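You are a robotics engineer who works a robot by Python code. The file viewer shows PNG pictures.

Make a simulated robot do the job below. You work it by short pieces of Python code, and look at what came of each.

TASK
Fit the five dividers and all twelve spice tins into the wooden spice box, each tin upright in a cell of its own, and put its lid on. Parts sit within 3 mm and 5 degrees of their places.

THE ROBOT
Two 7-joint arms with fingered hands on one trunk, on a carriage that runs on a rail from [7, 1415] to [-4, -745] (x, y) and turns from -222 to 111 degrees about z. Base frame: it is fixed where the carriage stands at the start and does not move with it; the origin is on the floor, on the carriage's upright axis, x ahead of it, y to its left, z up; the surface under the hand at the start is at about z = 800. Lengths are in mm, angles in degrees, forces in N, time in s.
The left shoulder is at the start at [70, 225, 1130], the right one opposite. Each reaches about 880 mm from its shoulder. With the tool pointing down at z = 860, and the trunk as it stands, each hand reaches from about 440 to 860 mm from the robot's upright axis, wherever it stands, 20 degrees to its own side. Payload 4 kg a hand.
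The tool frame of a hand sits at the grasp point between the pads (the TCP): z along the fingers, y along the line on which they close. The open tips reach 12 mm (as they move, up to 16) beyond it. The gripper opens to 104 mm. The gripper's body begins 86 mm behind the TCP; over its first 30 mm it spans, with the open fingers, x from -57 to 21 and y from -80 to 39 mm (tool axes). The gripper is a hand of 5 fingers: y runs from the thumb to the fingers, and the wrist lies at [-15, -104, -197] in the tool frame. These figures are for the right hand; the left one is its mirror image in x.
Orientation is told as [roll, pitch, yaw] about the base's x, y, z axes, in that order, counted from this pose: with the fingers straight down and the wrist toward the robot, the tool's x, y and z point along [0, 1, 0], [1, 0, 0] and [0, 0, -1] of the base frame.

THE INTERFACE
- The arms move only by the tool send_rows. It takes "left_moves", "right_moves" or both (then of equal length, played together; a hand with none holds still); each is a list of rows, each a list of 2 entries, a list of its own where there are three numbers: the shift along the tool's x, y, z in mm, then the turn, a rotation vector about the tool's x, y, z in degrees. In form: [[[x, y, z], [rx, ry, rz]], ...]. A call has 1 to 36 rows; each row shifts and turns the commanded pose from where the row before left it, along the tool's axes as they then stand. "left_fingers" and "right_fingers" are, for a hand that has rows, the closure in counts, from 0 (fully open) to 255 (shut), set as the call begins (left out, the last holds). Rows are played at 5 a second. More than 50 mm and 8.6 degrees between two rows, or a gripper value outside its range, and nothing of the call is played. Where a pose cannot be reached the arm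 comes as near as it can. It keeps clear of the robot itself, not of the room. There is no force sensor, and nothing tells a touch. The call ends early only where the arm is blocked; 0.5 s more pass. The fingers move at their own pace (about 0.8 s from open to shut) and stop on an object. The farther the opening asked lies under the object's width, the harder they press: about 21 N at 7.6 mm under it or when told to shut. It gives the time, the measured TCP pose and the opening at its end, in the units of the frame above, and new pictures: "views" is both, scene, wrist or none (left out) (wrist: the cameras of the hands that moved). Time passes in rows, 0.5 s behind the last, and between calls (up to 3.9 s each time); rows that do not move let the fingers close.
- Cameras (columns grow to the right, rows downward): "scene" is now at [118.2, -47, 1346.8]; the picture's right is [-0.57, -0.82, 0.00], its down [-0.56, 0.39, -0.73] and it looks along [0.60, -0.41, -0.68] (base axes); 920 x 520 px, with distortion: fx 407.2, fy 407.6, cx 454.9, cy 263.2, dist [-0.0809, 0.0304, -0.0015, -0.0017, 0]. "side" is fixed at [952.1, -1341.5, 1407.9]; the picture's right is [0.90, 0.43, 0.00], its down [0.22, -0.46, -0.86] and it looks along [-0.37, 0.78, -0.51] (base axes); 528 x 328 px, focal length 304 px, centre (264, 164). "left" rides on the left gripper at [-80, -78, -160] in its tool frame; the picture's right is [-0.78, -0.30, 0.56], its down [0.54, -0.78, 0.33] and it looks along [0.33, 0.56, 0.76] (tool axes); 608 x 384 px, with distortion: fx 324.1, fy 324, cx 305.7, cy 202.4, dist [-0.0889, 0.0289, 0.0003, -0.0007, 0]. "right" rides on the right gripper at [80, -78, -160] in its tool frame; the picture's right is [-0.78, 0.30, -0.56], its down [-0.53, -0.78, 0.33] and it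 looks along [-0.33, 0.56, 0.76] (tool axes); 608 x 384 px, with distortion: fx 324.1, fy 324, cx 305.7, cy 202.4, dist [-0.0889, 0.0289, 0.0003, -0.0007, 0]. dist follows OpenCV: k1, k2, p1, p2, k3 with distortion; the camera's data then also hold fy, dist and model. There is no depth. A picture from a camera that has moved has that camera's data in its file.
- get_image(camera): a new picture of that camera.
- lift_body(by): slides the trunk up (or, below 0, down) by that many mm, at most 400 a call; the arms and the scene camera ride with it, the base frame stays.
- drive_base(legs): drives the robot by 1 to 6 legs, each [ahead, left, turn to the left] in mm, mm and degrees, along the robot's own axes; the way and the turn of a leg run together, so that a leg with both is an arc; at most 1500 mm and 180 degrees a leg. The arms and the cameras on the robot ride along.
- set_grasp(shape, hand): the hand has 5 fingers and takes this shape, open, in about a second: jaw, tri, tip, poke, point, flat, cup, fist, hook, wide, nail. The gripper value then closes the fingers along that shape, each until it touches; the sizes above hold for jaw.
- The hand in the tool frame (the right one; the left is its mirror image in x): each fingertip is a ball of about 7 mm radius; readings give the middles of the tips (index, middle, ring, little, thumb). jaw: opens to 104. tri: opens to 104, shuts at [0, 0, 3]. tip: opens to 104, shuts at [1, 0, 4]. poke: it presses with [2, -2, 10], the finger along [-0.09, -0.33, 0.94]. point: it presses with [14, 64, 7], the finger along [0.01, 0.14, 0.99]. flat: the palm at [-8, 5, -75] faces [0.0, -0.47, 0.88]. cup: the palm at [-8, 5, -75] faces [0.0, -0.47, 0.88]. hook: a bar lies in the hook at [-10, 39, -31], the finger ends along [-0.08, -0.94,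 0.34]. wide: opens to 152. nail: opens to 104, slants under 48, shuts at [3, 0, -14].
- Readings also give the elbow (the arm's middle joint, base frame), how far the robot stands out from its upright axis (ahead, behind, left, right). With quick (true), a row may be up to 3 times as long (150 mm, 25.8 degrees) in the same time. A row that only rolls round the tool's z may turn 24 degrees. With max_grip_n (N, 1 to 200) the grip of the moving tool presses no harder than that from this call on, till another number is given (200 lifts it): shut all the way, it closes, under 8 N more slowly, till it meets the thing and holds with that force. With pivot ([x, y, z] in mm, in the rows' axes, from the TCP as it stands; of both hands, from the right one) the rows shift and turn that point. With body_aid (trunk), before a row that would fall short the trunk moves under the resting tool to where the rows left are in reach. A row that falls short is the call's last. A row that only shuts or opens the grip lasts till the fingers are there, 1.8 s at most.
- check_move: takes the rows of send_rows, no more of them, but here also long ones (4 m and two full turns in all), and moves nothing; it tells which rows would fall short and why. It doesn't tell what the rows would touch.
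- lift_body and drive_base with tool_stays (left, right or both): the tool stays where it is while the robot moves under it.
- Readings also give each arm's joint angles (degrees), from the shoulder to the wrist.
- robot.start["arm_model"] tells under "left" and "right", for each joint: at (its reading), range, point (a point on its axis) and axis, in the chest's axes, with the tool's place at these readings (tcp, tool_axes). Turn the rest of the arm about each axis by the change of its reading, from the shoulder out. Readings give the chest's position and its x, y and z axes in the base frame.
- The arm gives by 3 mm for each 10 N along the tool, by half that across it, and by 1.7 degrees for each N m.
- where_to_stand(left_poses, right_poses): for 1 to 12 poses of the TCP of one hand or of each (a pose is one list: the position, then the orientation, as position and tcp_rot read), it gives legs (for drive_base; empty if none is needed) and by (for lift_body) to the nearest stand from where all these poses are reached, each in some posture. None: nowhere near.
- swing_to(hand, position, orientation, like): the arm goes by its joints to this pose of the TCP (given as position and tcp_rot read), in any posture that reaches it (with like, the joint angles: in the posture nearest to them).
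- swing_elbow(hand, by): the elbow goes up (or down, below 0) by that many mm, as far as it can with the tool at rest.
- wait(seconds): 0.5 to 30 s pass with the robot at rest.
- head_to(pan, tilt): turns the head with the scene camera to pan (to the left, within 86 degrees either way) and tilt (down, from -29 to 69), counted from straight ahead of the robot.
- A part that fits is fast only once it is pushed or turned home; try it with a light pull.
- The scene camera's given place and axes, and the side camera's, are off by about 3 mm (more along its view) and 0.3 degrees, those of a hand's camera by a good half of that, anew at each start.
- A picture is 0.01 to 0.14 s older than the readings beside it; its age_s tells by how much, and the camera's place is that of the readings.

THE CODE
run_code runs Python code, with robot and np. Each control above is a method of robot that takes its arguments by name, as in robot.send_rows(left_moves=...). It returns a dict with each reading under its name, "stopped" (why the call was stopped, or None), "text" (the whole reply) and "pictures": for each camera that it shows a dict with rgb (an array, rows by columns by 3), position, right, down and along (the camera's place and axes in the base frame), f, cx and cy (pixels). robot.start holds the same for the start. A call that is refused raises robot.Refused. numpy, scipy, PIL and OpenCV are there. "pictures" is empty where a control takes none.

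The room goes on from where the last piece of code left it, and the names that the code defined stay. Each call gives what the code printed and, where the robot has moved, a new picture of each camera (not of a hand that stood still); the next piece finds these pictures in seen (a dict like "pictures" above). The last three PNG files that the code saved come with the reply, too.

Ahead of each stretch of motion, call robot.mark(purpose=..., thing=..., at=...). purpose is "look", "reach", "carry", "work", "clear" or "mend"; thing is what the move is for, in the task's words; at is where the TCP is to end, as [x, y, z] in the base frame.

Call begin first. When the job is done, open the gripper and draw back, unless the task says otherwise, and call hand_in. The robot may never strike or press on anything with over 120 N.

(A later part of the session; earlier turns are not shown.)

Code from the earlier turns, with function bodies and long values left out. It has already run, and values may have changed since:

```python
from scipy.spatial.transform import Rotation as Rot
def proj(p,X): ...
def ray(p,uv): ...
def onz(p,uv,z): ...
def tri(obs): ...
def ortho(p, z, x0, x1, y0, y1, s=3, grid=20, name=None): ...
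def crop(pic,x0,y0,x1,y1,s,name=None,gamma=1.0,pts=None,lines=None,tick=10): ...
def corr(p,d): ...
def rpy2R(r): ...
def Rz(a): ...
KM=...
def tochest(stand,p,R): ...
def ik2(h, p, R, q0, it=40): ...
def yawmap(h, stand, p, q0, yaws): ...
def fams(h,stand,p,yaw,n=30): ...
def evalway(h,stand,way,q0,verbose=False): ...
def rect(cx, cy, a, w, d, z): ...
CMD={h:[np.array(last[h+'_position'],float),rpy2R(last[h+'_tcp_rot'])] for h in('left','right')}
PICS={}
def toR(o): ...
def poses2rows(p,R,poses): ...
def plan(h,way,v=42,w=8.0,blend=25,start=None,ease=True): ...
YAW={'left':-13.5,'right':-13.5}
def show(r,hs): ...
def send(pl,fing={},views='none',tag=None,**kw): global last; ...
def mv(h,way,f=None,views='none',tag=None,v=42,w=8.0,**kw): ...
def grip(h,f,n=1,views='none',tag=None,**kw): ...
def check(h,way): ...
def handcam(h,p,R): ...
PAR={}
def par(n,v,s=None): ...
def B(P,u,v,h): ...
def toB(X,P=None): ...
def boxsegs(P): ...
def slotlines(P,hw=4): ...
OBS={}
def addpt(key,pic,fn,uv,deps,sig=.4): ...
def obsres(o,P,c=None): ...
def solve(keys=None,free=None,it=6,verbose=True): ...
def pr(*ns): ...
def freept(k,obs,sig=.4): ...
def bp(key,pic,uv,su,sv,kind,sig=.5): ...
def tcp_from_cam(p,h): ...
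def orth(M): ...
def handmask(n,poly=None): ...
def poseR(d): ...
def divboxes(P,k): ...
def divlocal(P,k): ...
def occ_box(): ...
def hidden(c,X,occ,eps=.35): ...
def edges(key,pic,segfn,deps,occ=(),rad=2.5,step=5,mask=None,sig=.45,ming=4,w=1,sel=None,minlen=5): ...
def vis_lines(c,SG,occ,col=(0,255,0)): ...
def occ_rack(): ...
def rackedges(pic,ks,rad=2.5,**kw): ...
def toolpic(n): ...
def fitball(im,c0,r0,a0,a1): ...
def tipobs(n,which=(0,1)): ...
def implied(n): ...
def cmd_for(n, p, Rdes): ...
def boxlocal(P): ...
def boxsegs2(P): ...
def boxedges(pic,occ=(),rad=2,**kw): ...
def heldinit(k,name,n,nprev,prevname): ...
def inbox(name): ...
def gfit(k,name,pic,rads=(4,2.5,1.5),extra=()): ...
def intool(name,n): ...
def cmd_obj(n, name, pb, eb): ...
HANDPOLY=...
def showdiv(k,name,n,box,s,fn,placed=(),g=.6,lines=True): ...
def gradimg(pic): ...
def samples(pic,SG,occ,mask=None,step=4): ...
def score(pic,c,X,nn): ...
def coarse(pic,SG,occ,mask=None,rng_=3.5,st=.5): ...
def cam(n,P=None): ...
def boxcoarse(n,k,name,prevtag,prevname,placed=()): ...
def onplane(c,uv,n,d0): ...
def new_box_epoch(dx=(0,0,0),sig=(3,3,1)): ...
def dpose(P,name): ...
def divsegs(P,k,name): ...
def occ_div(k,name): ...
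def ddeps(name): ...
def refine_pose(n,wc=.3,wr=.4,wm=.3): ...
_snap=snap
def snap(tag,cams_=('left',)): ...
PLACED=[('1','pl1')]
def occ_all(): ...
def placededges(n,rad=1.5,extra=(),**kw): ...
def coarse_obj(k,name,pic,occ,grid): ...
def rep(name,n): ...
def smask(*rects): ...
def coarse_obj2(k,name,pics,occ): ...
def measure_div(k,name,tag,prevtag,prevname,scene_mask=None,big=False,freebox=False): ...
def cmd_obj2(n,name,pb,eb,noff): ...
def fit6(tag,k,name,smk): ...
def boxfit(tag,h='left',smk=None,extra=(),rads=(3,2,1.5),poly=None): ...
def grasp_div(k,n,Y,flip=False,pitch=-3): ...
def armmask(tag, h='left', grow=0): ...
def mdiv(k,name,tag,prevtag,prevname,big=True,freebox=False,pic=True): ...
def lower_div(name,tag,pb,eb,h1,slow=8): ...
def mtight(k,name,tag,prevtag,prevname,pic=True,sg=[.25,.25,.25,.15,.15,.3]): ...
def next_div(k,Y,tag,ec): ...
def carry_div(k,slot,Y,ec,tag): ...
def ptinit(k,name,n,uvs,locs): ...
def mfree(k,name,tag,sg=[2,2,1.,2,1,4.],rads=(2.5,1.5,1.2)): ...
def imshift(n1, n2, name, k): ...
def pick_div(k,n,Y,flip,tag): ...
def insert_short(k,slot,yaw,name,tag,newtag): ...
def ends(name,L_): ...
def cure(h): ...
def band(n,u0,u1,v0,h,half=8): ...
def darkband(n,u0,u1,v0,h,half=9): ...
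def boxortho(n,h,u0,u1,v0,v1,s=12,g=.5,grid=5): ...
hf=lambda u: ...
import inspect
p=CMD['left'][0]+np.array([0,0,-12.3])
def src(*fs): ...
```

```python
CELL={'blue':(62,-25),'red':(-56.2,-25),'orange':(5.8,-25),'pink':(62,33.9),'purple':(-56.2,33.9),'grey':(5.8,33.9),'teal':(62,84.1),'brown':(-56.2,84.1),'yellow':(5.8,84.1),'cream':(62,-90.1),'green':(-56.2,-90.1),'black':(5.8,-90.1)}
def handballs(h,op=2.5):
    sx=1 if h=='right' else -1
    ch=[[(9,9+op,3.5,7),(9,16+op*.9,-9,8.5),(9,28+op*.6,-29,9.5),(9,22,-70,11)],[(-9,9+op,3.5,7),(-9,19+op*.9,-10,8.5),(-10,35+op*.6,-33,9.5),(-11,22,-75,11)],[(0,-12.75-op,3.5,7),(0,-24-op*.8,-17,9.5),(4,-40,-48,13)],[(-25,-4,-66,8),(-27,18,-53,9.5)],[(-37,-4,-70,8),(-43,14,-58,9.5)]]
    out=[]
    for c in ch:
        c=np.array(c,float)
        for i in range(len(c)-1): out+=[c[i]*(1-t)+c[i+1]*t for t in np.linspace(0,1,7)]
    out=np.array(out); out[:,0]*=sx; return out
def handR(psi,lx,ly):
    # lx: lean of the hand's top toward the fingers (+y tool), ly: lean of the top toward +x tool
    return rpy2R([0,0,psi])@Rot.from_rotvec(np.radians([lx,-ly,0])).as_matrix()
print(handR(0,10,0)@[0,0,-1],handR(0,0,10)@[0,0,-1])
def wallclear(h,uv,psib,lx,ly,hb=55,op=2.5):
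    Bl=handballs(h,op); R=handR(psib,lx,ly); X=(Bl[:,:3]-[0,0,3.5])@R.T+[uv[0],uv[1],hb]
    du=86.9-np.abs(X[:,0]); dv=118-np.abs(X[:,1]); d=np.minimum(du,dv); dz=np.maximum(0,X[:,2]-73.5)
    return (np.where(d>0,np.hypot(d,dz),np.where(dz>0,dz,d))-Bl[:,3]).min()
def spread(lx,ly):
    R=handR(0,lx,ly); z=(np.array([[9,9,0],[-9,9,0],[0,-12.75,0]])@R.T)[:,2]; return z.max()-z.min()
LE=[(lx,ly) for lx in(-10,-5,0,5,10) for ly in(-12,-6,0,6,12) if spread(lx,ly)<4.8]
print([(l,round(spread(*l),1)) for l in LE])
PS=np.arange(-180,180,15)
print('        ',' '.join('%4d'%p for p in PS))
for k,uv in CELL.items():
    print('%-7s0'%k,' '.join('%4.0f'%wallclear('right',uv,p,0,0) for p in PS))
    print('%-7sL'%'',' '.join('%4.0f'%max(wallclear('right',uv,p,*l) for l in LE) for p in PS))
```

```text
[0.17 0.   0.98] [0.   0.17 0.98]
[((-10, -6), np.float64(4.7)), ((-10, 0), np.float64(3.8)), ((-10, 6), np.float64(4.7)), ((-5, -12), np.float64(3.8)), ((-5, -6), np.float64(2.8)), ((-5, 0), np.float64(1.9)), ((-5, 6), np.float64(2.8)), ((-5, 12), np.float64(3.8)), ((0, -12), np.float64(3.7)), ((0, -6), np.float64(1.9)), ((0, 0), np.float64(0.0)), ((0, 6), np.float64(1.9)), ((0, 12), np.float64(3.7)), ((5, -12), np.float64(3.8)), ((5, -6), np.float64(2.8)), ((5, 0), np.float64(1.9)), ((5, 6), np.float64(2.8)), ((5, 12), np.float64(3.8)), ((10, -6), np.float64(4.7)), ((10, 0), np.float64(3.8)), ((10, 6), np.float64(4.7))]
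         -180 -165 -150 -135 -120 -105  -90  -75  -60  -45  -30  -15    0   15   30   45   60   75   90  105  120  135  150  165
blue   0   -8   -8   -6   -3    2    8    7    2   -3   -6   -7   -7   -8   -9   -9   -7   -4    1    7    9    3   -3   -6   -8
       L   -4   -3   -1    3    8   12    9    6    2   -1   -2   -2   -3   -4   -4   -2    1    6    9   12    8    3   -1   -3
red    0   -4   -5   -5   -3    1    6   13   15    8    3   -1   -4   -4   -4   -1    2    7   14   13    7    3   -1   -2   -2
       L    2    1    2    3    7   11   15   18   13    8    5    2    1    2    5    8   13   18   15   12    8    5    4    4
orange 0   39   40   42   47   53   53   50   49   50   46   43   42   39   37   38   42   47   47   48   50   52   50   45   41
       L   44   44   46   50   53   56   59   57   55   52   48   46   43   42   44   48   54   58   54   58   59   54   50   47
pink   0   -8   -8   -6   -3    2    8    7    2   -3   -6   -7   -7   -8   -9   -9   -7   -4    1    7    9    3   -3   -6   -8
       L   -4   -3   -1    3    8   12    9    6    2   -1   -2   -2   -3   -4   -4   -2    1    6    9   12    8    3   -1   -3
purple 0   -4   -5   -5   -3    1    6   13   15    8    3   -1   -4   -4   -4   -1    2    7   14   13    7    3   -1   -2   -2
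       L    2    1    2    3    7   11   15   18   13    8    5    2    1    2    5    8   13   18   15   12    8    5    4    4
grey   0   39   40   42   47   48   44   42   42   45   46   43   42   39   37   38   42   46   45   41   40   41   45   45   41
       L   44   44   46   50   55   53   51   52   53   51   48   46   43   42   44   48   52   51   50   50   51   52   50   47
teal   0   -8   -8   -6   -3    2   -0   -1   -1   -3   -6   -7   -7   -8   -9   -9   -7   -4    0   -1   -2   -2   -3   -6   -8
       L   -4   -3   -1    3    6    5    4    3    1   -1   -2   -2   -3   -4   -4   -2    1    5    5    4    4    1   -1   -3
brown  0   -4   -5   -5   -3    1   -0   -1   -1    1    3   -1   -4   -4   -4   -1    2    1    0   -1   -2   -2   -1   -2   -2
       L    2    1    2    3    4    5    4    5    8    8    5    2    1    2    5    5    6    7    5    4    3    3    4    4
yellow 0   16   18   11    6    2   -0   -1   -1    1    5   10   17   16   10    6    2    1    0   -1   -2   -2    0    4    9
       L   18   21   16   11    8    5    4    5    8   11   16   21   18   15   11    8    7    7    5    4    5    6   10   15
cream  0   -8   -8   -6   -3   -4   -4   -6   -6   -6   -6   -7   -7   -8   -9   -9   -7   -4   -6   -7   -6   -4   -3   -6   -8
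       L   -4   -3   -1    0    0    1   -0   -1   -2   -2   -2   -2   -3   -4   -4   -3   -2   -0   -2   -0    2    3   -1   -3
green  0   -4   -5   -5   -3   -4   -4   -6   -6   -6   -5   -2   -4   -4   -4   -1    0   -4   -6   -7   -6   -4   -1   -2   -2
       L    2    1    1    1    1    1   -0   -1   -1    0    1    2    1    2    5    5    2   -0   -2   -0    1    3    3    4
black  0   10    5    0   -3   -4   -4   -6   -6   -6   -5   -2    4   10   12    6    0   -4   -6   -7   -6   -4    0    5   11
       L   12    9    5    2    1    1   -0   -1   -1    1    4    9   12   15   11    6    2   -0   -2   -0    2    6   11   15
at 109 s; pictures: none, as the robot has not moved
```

```python
import time
def bfk(h,Q):
    m=KM[h]; n=len(Q); R=np.tile(np.eye(3),(n,1,1)); t=np.zeros((n,3)); P=[];A=[]
    for i in range(7):
        P.append(R@m['pt'][i]+t); ax=m['ax'][i]/np.linalg.norm(m['ax'][i]); A.append(R@ax)
        K=np.array([[0,-ax[2],ax[1]],[ax[2],0,-ax[0]],[-ax[1],ax[0],0]]); a=np.radians(Q[:,i]-m['at'][i])[:,None,None]
        Ri=np.eye(3)+np.sin(a)*K+(1-np.cos(a))*(K@K); t=t+np.einsum('nij,nj->ni',R,m['pt'][i]-Ri@m['pt'][i]); R=R@Ri
    return R@m['tcp']+t,R@m['R'],np.stack(P,1),np.stack(A,1)
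def bik(h,p,R,Q0,it=25):
    m=KM[h]; Q=np.array(Q0,float); lo,hi=m['rg'][:,0],m['rg'][:,1]
    for k in range(it):
        pc,Rc,P,A=bfk(h,Q)
        e=np.c_[(p-pc)/300,Rot.from_matrix(R@Rc.transpose(0,2,1)).as_rotvec()]
        J=np.concatenate([np.cross(A,pc[:,None]-P)/300,A],2).transpose(0,2,1)
        g=(np.exp(-(Q-lo)/15)-np.exp(-(hi-Q)/15))*(0.6 if k<it-5 else 0)
        y=np.linalg.solve(J@J.transpose(0,2,1)+1e-4*np.eye(6),(e-np.einsum('nij,nj->ni',J,g))[...,None])[...,0]
        dq=np.einsum('nij,ni->nj',J,y)+g; n=np.abs(dq).max(1,keepdims=True); dq*=np.minimum(1,.3/np.maximum(n,1e-9))
        Q=np.clip(Q+np.degrees(dq),lo,hi)
    pc,Rc,P,A=bfk(h,Q)
    err=np.linalg.norm(p-pc,axis=1)+np.degrees(Rot.from_matrix(R@Rc.transpose(0,2,1)).magnitude())
    mg=np.minimum(Q-lo,hi-Q); mg[:,3]=np.minimum(mg[:,3],Q[:,3]-25)
    return Q,err,mg.min(1),P[:,3]
def seed(h,psi_chest):
    s=1 if h=='right' else -1; y=s*np.asarray(psi_chest,float)
    Q=np.tile([80.,22,-92,85,70,-70,0],(len(y),1)); Q[:,6]=np.clip(85-1.25*y,-165,165); Q[:,4:]*=s
    return Q
def TP(k): return PAR['t_'+k]
def options(h,stand,k,cl=3,ps=np.arange(-150,181,10)):
    uv=CELL[k]; a=PAR['box'][2]; d0=(a-TP(k)[2]+90)%180-90; rows=[]
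    key=(h,k,cl)
    if key not in OPTC:
        OPTC[key]=[(p,l,c) for p in range(-180,180,10) for l in [(0,0),(8,0),(-8,0),(0,10),(0,-10),(5,10),(5,-10),(-5,10),(-5,-10),(10,5),(10,-5)] for c in [wallclear(h,uv,p,*l)] if c>=cl]
    s=1 if h=='right' else -1
    for p,l,c in OPTC[key]:
        pp=s*((s*(p+a-stand[1])+110)%360-110)+stand[1]
        for d in(d0,d0-180*np.sign(d0)):
            if -110<s*(pp-d-stand[1])<220: rows.append((pp,pp-d,l[0],l[1],c,d))
    if not rows: return np.zeros((0,8))
    rows=np.array(rows); C=Rz(stand[1]); o=np.array([0,stand[0],stand[2]]); out=[]
    for col,pos in((0,B(PAR,*uv,58)),(1,np.r_[TP(k)[:2],850])):
        R=np.array([C.T@handR(r[col],r[2],r[3]) for r in rows]); p=np.tile(C.T@(pos-o),(len(rows),1))
        Q,e,mg,el=bik(h,p,R,seed(h,rows[:,col]-stand[1])); out.append(np.where(e<1,mg,-e))
    return np.c_[rows,out[0],out[1]]
OPTC={}
def best(o):
    if not len(o): return None,-99
    sc=np.minimum(np.minimum(o[:,6],o[:,7]),25)-np.hypot(o[:,2],o[:,3])*.4-np.abs(o[:,5])*.04+np.minimum(o[:,4],7)*.8
    i=sc.argmax(); return o[i].round(0).astype(int).tolist(),round(sc[i])
t0=time.time()
for st in[(-495,-13.5,1190),(-560,15,1190)]:
    print(st)
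    for k in CELL: print('  ',k,'R',best(options('right',st,k)),'L',best(options('left',st,k)))
print(time.time()-t0)
```

```text
(-495, -13.5, 1190)
   blue R ([-62, -40, -5, -10, 4, -22, 1, -25], -27) L ([-92, -70, -5, -10, 11, -22, 51, -54], -54)
   red R ([-82, -21, -8, 0, 13, -61, -12, -31], -31) L ([-72, -11, -5, 10, 17, -61, -30, -141], -142)
   orange R ([-2, 104, 0, 0, 41, -106, 25, 42], 26) L ([-52, -126, 0, 0, 47, 74, 27, 27], 28)
   pink R ([98, -41, -5, 10, 9, 139, 10, 12], 6) L ([-82, -41, -8, 0, 7, -41, 49, 36], 26)
   purple R ([68, 141, 0, 0, 7, -73, 31, 27], 28) L ([-92, -19, 0, 0, 9, -73, 31, 26], 28)
   grey R ([48, -23, -8, 0, 46, 71, 29, -22], -23) L ([-2, -73, -5, -10, 42, 71, 19, -208], -210)
   teal R ([88, 102, -8, 0, 4, -14, -29, -9], -30) L ([-92, -78, 8, 0, 3, -14, 49, 12], 11)
   brown R ([48, 71, 5, -10, 5, -23, 23, 21], 20) L ([68, -89, -5, -10, 3, 157, 17, 6], -2)
   yellow R ([38, 36, -8, 0, 8, 2, 21, 26], 23) L ([-252, -74, -5, 10, 3, -178, 15, -96], -105)
   cream R (None, -99) L (None, -99)
   green R ([48, 113, 10, 5, 4, -65, 42, 28], 22) L ([58, -57, 10, 5, 4, 115, 26, 8], 2)
   black R ([8, 65, 0, 0, 10, -57, 37, 54], 28) L ([-162, -105, -5, -10, 10, -57, 21, 8], 7)
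(-560, 15, 1190)
   blue R ([118, -40, 0, 0, 7, 158, 29, 27], 24) L ([-82, -60, -8, 0, 7, -22, 16, -176], -174)
   red R ([68, -51, 0, 0, 7, 119, 34, 27], 26) L ([-112, -51, -5, 10, 8, -61, 25, -308], -309)
   orange R ([-12, 94, 0, 0, 43, -106, 29, 27], 26) L ([-12, -86, -8, 0, 41, 74, 18, 12], 11)
   pink R ([108, -31, 0, 0, 11, 139, 31, 37], 25) L ([-72, -31, -5, -10, 7, -41, 41, -72], -72)
   purple R ([68, 141, 0, 0, 7, -73, 38, 38], 28) L ([-112, -39, -5, 10, 8, -73, 31, 26], 23)
   grey R ([8, -63, 0, 0, 39, 71, 37, 27], 28) L ([8, -63, -5, 10, 38, 71, 19, -399], -401)
   teal R ([88, 102, -8, 0, 4, -14, 42, 39], 24) L ([108, -58, -8, 0, 5, 166, -21, -105], -111)
   brown R ([88, 111, -8, 0, 5, -23, 47, 31], 25) L ([98, -59, -8, 0, 4, 157, 13, -178], -185)
   yellow R ([-12, -14, 0, 0, 15, 2, 28, 44], 31) L ([-42, -44, 5, 10, 4, 2, -24, -353], -354)
   cream R (None, -99) L (None, -99)
   green R ([48, 113, 8, 0, 5, -65, 30, 44], 23) L ([48, -67, 10, -5, 4, 115, 9, -2], -8)
   black R ([8, 65, 0, 0, 10, -57, 34, 35], 28) L ([-152, -95, -8, 0, 4, -57, -88, -164], -167)
4.780116319656372
at 109 s; pictures: none, as the robot has not moved
```

```python
t0=time.time(); res=[]
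for y in(-495,-560,-620):
  for hd in(15,30,45):
    for z in(1130,1190,1250):
        st=(y,hd,z); bs={k:best(options('right',st,k,cl=1.8 if k=='cream' else 3)) for k in CELL}
        res.append((st,bs)); print(st,min(b[1] for b in bs.values()),round(np.mean([b[1] for b in bs.values()]),1),[b[1] for b in bs.values()],'sum|d|',sum(abs(b[0][5]) for b in bs.values()))
print(time.time()-t0)
```

```text
(-495, 15, 1130) 21 25.8 [24, 26, 26, 25, 28, 28, 24, 26, 31, 22, 21, 28] sum|d| 842
(-495, 15, 1190) 21 25.9 [24, 26, 28, 25, 28, 28, 24, 25, 31, 21, 23, 28] sum|d| 810
(-495, 15, 1250) 13 24.8 [23, 26, 28, 25, 28, 25, 24, 25, 31, 13, 23, 27] sum|d| 810
(-495, 30, 1130) 13 24.2 [24, 26, 25, 25, 26, 28, 23, 23, 31, 23, 13, 24] sum|d| 842
(-495, 30, 1190) 16 24.9 [24, 26, 28, 25, 28, 28, 22, 23, 31, 23, 16, 25] sum|d| 712
(-495, 30, 1250) 21 25.4 [24, 26, 28, 25, 28, 28, 22, 23, 31, 23, 21, 26] sum|d| 810
(-495, 45, 1130) 6 21.8 [24, 25, 25, 25, 24, 28, 24, 15, 24, 23, 6, 19] sum|d| 908
(-495, 45, 1190) 10 23.5 [24, 26, 26, 27, 27, 27, 24, 19, 26, 23, 10, 23] sum|d| 810
(-495, 45, 1250) 15 24.2 [24, 26, 28, 26, 28, 28, 16, 20, 31, 23, 15, 25] sum|d| 930
(-560, 15, 1130) 22 25.8 [24, 26, 26, 25, 28, 28, 24, 25, 31, 22, 23, 28] sum|d| 842
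(-560, 15, 1190) 22 25.8 [24, 26, 26, 25, 28, 28, 24, 25, 31, 22, 23, 28] sum|d| 842
(-560, 15, 1250) 17 25.2 [19, 26, 28, 25, 28, 28, 24, 25, 31, 17, 23, 28] sum|d| 674
(-560, 30, 1130) 14 24.8 [24, 26, 26, 25, 28, 28, 24, 24, 31, 23, 14, 25] sum|d| 842
(-560, 30, 1190) 18 25.2 [24, 26, 26, 25, 28, 28, 23, 24, 31, 23, 18, 27] sum|d| 744
(-560, 30, 1250) 22 25.8 [24, 26, 28, 25, 28, 28, 22, 24, 31, 23, 22, 28] sum|d| 810
(-560, 45, 1130) 6 22.2 [24, 25, 22, 25, 27, 28, 24, 21, 26, 23, 6, 16] sum|d| 810
(-560, 45, 1190) 10 24.6 [24, 26, 26, 29, 28, 28, 24, 24, 31, 23, 10, 22] sum|d| 810
(-560, 45, 1250) 15 24.6 [24, 26, 28, 29, 28, 28, 15, 22, 31, 23, 15, 26] sum|d| 930
(-620, 15, 1130) 22 25.8 [23, 26, 26, 25, 28, 28, 24, 25, 31, 22, 23, 28] sum|d| 842
(-620, 15, 1190) 18 25.3 [18, 26, 26, 25, 28, 28, 24, 25, 31, 22, 23, 28] sum|d| 706
(-620, 15, 1250) 17 24.5 [18, 26, 26, 21, 28, 28, 23, 25, 31, 17, 23, 28] sum|d| 706
(-620, 30, 1130) 18 25.3 [24, 26, 26, 25, 28, 28, 24, 24, 31, 23, 18, 27] sum|d| 842
(-620, 30, 1190) 21 25.7 [24, 26, 26, 25, 28, 28, 24, 24, 31, 23, 21, 28] sum|d| 744
(-620, 30, 1250) 23 25.8 [24, 26, 26, 25, 28, 28, 24, 24, 31, 23, 23, 28] sum|d| 842
(-620, 45, 1130) 8 23.4 [25, 26, 22, 27, 28, 28, 24, 24, 28, 23, 8, 18] sum|d| 608
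(-620, 45, 1190) 12 24.7 [24, 26, 26, 29, 28, 28, 22, 25, 31, 23, 12, 22] sum|d| 810
(-620, 45, 1250) 15 24.8 [24, 26, 28, 29, 28, 28, 15, 23, 31, 23, 17, 26] sum|d| 864
19.13460397720337
at 109 s; pictures: none, as the robot has not moved
```

```python
def best(o):
    if not len(o): return None,-99
    sc=np.minimum(np.minimum(o[:,6],o[:,7]),20)-np.hypot(o[:,2],o[:,3])*.25-np.abs(o[:,5])*.08+np.minimum(o[:,4],7)*.8
    i=sc.argmax(); return o[i].round(0).astype(int).tolist(),round(sc[i])
for st in[(-495,28,1190),(-540,25,1190),(-540,32,1190),(-580,30,1190),(-620,33,1190),(-620,38,1220)]:
    bs={k:best(options('right',st,k,cl=1.8 if k=='cream' else 3)) for k in CELL}
    print(st,min(b[1] for b in bs.values()),round(np.mean([b[1] for b in bs.values()]),1),'sum|d|',sum(abs(b[0][5]) for b in bs.values()))
    for k in bs: print('     ',k,bs[k])
sd=cam('eE:side') if 'eE:side' in PICS else seen['side']
for z in(1000,1100,1200): print(z,onz(seen['side'],[368,168],z),onz(seen['side'],[378,172],z))
```

```text
(-495, 28, 1190) 15 19.7 sum|d| 518
      blue ([-72, -50, 0, 0, 3, -22, 17, 39], 18)
      red ([-42, 19, 10, 5, 10, -61, 21, 27], 18)
      orange ([148, 74, 0, 0, 48, 74, 33, 22], 20)
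      pink ([108, 149, 8, 0, 11, -41, 50, 21], 20)
      purple ([68, 141, 0, 0, 7, -73, 21, 38], 20)
      grey ([-2, -73, 0, 0, 41, 71, 28, 29], 20)
      teal ([98, 112, -8, 0, 4, -14, 58, 23], 20)
      brown ([-42, -19, 10, 5, 7, -23, 23, 30], 21)
      yellow ([-22, -24, 0, 0, 10, 2, 23, 44], 25)
      cream ([138, 123, 8, 0, 2, 15, 34, 29], 18)
      green ([48, 113, 10, -5, 4, -65, 21, 43], 15)
      black ([18, 75, 0, 0, 14, -57, 20, 27], 21)
(-540, 25, 1190) 17 20.1 sum|d| 518
      blue ([-82, -60, 10, 5, 5, -22, 20, 20], 19)
      red ([-42, 19, 8, 0, 7, -61, 21, 28], 19)
      orange ([158, 84, 0, 0, 45, 74, 28, 21], 20)
      pink ([98, 139, 8, 0, 7, -41, 52, 22], 20)
      purple ([68, 141, 0, 0, 7, -73, 27, 39], 20)
      grey ([-12, -83, 0, 0, 43, 71, 26, 24], 20)
      teal ([88, 102, -8, 0, 4, -14, 57, 25], 20)
      brown ([-42, -19, 8, 0, 7, -23, 21, 26], 22)
      yellow ([-22, -24, 0, 0, 10, 2, 24, 40], 25)
      cream ([138, 123, 8, 0, 2, 15, 34, 31], 18)
      green ([48, 113, 8, 0, 5, -65, 21, 48], 17)
      black ([8, 65, 0, 0, 10, -57, 24, 30], 21)
(-540, 32, 1190) 15 19.7 sum|d| 518
      blue ([-72, -50, 0, 0, 3, -22, 15, 36], 16)
      red ([-42, 19, 10, 5, 10, -61, 20, 36], 18)
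      orange ([188, 114, 0, 0, 39, 74, 20, 27], 20)
      pink ([98, 139, 0, 0, 7, -41, 59, 20], 22)
      purple ([68, 141, 0, 0, 7, -73, 22, 35], 20)
      grey ([-2, -73, 0, 0, 41, 71, 28, 37], 20)
      teal ([98, 112, -8, 0, 4, -14, 58, 20], 20)
      brown ([-42, -19, 10, 5, 7, -23, 22, 25], 21)
      yellow ([-22, -24, 0, 0, 10, 2, 22, 38], 25)
      cream ([138, 123, 8, 0, 2, 15, 36, 33], 18)
      green ([48, 113, 10, -5, 4, -65, 19, 47], 15)
      black ([28, 85, 0, 0, 10, -57, 21, 25], 21)
(-580, 30, 1190) 16 19.8 sum|d| 518
      blue ([-72, -50, 0, 0, 3, -22, 17, 34], 18)
      red ([-42, 19, 8, 0, 7, -61, 20, 36], 19)
      orange ([178, 104, 0, 0, 40, 74, 22, 22], 20)
      pink ([108, 149, 8, 0, 11, -41, 49, 24], 20)
      purple ([68, 141, 0, 0, 7, -73, 27, 36], 20)
      grey ([-2, -73, 0, 0, 41, 71, 29, 37], 20)
      teal ([88, 102, -8, 0, 4, -14, 57, 21], 20)
      brown ([-42, -19, 8, 0, 7, -23, 19, 21], 21)
      yellow ([-22, -24, 0, 0, 10, 2, 23, 35], 25)
      cream ([138, 123, 8, 0, 2, 15, 36, 34], 18)
      green ([48, 113, 8, 0, 5, -65, 19, 49], 16)
      black ([8, 65, 0, 0, 10, -57, 24, 25], 21)
(-620, 33, 1190) 17 19.8 sum|d| 518
      blue ([-72, -50, 0, 0, 3, -22, 17, 33], 18)
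      red ([-42, 19, 5, 10, 9, -61, 20, 49], 18)
      orange ([188, 114, 0, 0, 39, 74, 19, 22], 19)
      pink ([98, 139, 0, 0, 7, -41, 53, 21], 22)
      purple ([68, 141, 0, 0, 7, -73, 29, 35], 20)
      grey ([-2, -73, 0, 0, 41, 71, 29, 34], 20)
      teal ([88, 102, -8, 0, 4, -14, 55, 21], 20)
      brown ([-42, -19, 10, 5, 7, -23, 23, 19], 20)
      yellow ([-22, -24, 0, 0, 10, 2, 23, 32], 25)
      cream ([138, 123, 8, 0, 2, 15, 37, 36], 18)
      green ([48, 113, 8, 0, 5, -65, 20, 47], 17)
      black ([8, 65, 0, 0, 10, -57, 25, 24], 21)
(-620, 38, 1220) 14 19.5 sum|d| 518
      blue ([88, 110, 5, 10, 6, -22, 48, 14], 14)
      red ([-42, 19, 10, 5, 10, -61, 21, 43], 18)
      orange ([188, 114, 0, 0, 39, 74, 22, 23], 20)
      pink ([98, 139, 0, 0, 7, -41, 55, 24], 22)
      purple ([68, 141, 0, 0, 7, -73, 28, 35], 20)
      grey ([8, -63, 0, 0, 39, 71, 33, 45], 20)
      teal ([128, 142, -5, 10, 3, -14, 42, 26], 19)
      brown ([-42, -19, 10, 5, 7, -23, 22, 20], 21)
      yellow ([-22, -24, 0, 0, 10, 2, 23, 33], 25)
      cream ([138, 123, 8, 0, 2, 15, 40, 41], 18)
      green ([48, 113, 8, 0, 5, -65, 19, 46], 16)
      black ([8, 65, 0, 0, 10, -57, 24, 28], 21)
1000 [[ 903.37 -619.99 1000.  ]] [[ 929.42 -629.07 1000.  ]]
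1100 [[ 915.32 -796.87 1100.  ]] [[ 934.98 -803.73 1100.  ]]
1200 [[ 927.26 -973.76 1200.  ]] [[ 940.54 -978.39 1200.  ]]
at 109 s; pictures: none, as the robot has not moved
```

```python
p=CMD['left'][0].copy(); e=cure('left')
robot.mark(purpose='clear',thing='last short divider',at=[490,-395,1000])
grip('left',222)
r=mv('left',[(p+[0,0,55],e,22),(p+[-15,5,100],[0,0,97],40),([490,-395,1000],[0,0,90],42)])
snap('f0',['scene','left'])
```

```text
left pos [ 555.9 -421.2  838.1] rot [0.8, -4.2, 97.1] err [-0.75 -0.48 -0.67] [ 0.07  0.15 -0.22] open 14.3 
   q [90.3, 18.8, -120.0, 79.9, -89.8, 101.6, -9.1] tips [[-8.2, 14.2, 4.8], [9.6, 14.6, 3.8], [-0.1, -14.1, 3.2]]
t 110.1 chest [-1.0, -495.1, 1190.2] stopped None
left pos [ 491.3 -394.9  996.9] rot [0.1, 0.0, 89.8] err [ 1.3  0.1 -3.1] [ 0.   0.1 -0.2] open 14.3 
   q [115.4, 30.3, -120.4, 109.6, -77.7, 104.3, -6.1] tips [[-8.2, 14.2, 4.8], [9.6, 14.6, 3.8], [-0.1, -14.1, 3.2]]
t 112.2 chest [-0.8, -494.5, 1189.8] stopped None
at 112 s; pictures: scene, left, side
```

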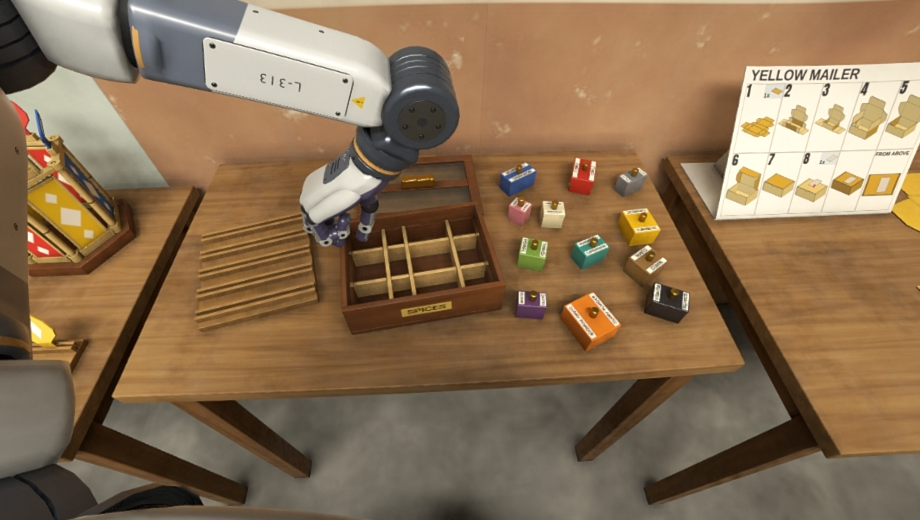

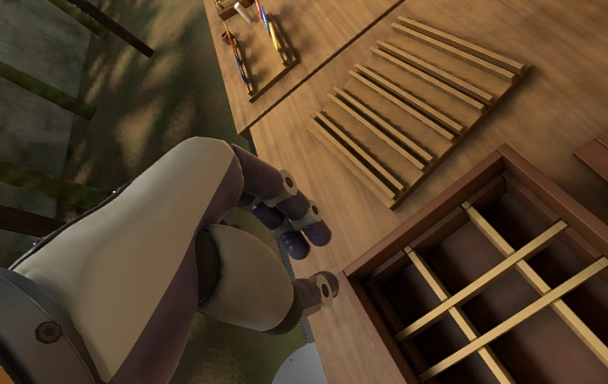

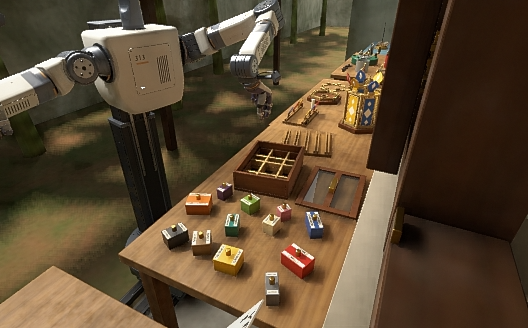

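```python
robot.mark(purpose='reach',thing='orange spice tin',at=[441,-750,900])
# arc: mean heading 5.75 deg
hm=np.radians(5.75); dy=-46
r=robot.drive_base(legs=[[float(dy*np.sin(hm)),float(dy*np.cos(hm)),38.5]])
print(r['text'][:1500])
r=robot.head_to(pan=-38,tilt=52); last=r
print(r['robot x, y, heading'],r['chest position'],r['right_position'],r['right_tcp_rot'],r['left_position'],r['left_tcp_rot'])
```

```text
t: 114.9
left_position: [318.4, -151.9, 997.5]
left_tcp_rot: [0.0, 0.2, 128.9]
left_opening: 14.4
left_shape: tri
left_fingertips: [[-8.2, 14.2, 4.8], [9.6, 14.6, 3.8], [25.1, -6.8, -55.2], [35.8, -8.1, -62.3], [-0.1, -14.1, 3.2]]
left_joint angles: [115.4, 30.3, -120.4, 109.6, -77.6, 104.4, -6.1]
left_elbow: [148.4, -45.8, 1311.9]
right_position: [564.7, -836.0, 1185.2]
right_tcp_rot: [0.0, 0.0, 25.3]
right_opening: 103.6
right_shape: jaw
right_fingertips: [[6.8, 58.1, 2.6], [-11.6, 58.8, 4.3], [-28.2, 59.5, 0.0], [-42.9, 57.3, -19.3], [0.6, -58.7, 1.9]]
right_joint angles: [7.2, 75.9, 44.8, 109.1, 82.7, -107.3, 9.4]
right_elbow: [320.2, -1002.3, 1125.2]
trunk travel left (down, up): [-686.0, 254.0]
robot x, y, heading: [-0.3, -540.3, 25.4]
stands out: [1057.0, 299.0, 2013.0, 620.0]
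chest position: [-3.6, -538.3, 1191.0]
chest axes: [[0.9032, 0.4292, 0.0001], [-0.4292, 0.9032, -0.0002], [-0.0002, 0.0002, 1.0]]
head pan, tilt: [10.0, 52.0]
[-0.3, -540.4, 25.4] [-3.5, -538.6, 1191.0] [564.9, -836.1, 1185.0] [0.0, 0.0, 25.3] [318.5, -152.1, 997.5] [0.0, 0.2, 128.9]
at 116 s; pictures: scene, right, left, side
```

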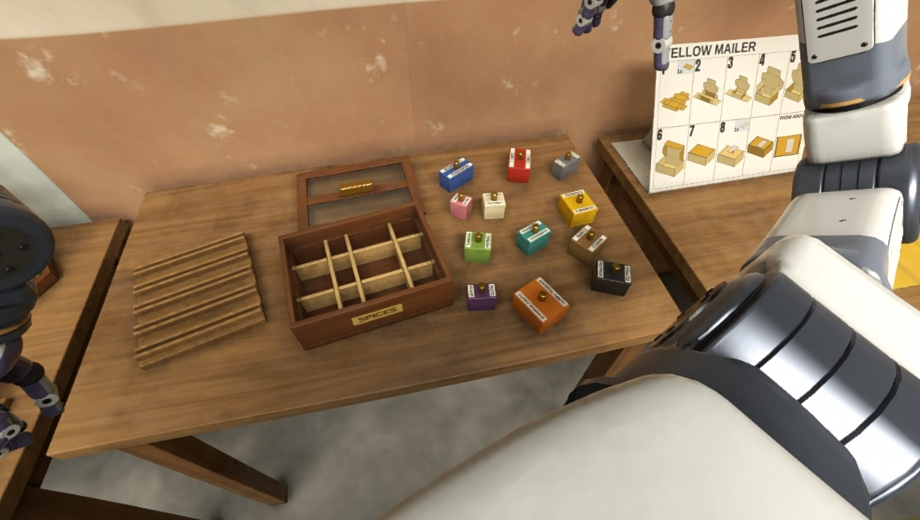

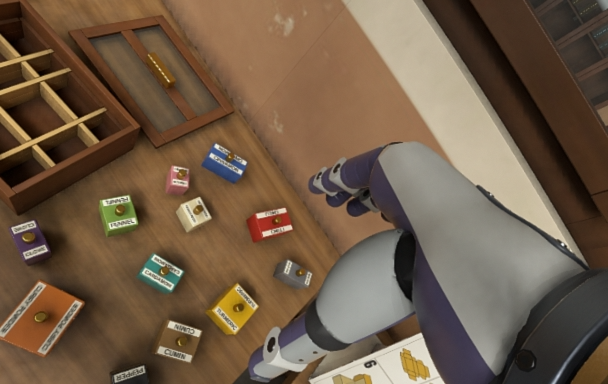

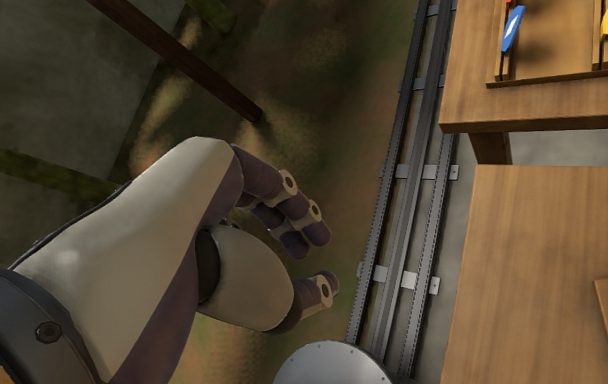

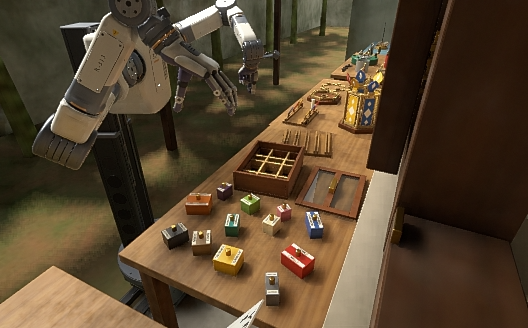

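```python
def resync(r,hs=('left','right')):
    global last; last=r
    for h in hs:
        CMD[h]=[np.array(r[h+'_position'],float),rpy2R(r[h+'_tcp_rot'])]; y=r[h+'_tcp_rot'][2]; YAW[h]=y
resync(r); STAND=(-539,25.4,1191)
snap('g0',['scene','right','side'])
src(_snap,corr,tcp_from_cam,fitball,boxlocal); print(HANDPOLY.tolist())
print([k for k in OBS if any(d.startswith('t_') for d in OBS[k]['deps'])][:30])
crop(PICS['g0:right'],0,130,330,384,4,'a.png',gamma=.8)
crop(PICS['g0:scene'],420,130,650,345,5,'b.png',gamma=.8)
```

```text
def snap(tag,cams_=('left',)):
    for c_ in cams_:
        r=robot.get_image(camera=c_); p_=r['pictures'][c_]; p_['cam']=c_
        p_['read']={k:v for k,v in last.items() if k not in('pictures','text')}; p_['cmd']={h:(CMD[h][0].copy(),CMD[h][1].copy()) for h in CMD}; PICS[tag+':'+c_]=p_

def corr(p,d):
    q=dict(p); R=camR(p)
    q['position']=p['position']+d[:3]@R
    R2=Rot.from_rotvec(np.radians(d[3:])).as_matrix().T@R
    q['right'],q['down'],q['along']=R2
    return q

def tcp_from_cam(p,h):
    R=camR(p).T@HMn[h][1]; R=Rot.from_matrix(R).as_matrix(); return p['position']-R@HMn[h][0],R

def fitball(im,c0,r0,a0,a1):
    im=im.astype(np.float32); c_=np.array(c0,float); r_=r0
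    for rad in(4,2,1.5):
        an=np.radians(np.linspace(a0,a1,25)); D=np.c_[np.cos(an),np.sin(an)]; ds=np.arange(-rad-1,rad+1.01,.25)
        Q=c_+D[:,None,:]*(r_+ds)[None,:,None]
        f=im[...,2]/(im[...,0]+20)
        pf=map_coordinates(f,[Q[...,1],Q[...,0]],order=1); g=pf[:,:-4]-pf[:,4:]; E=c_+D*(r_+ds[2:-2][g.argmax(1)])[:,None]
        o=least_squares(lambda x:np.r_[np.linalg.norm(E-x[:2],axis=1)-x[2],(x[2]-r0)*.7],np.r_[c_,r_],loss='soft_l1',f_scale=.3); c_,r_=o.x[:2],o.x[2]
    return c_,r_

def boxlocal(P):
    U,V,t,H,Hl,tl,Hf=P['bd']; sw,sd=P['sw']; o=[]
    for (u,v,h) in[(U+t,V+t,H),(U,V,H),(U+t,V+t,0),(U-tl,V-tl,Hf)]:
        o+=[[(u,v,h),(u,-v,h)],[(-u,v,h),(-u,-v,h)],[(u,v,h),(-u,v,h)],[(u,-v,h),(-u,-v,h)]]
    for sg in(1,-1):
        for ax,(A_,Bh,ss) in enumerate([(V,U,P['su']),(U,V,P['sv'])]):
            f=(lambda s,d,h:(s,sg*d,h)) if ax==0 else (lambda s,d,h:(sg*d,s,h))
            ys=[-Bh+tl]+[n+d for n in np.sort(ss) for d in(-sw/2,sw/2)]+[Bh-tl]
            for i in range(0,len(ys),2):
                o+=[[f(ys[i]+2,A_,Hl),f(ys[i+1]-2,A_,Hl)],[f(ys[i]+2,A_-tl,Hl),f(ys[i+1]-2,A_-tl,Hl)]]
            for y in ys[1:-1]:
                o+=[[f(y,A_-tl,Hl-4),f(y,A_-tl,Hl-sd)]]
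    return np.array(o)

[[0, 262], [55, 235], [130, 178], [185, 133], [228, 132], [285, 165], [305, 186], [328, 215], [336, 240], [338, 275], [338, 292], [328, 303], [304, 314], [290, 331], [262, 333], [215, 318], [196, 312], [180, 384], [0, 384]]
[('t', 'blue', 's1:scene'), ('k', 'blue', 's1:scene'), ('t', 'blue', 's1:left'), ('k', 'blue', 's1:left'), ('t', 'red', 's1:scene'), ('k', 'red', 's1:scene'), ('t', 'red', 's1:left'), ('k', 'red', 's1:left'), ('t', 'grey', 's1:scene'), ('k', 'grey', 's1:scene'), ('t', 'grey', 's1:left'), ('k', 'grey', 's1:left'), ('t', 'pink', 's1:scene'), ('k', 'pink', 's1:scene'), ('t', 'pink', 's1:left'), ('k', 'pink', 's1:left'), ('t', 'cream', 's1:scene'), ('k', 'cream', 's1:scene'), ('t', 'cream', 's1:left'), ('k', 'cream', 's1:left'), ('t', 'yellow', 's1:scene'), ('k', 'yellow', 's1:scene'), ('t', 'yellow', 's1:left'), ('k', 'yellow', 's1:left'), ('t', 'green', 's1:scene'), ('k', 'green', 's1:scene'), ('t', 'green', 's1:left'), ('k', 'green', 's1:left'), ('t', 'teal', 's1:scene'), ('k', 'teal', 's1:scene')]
at 116 s; pictures: a.png, b.png
```

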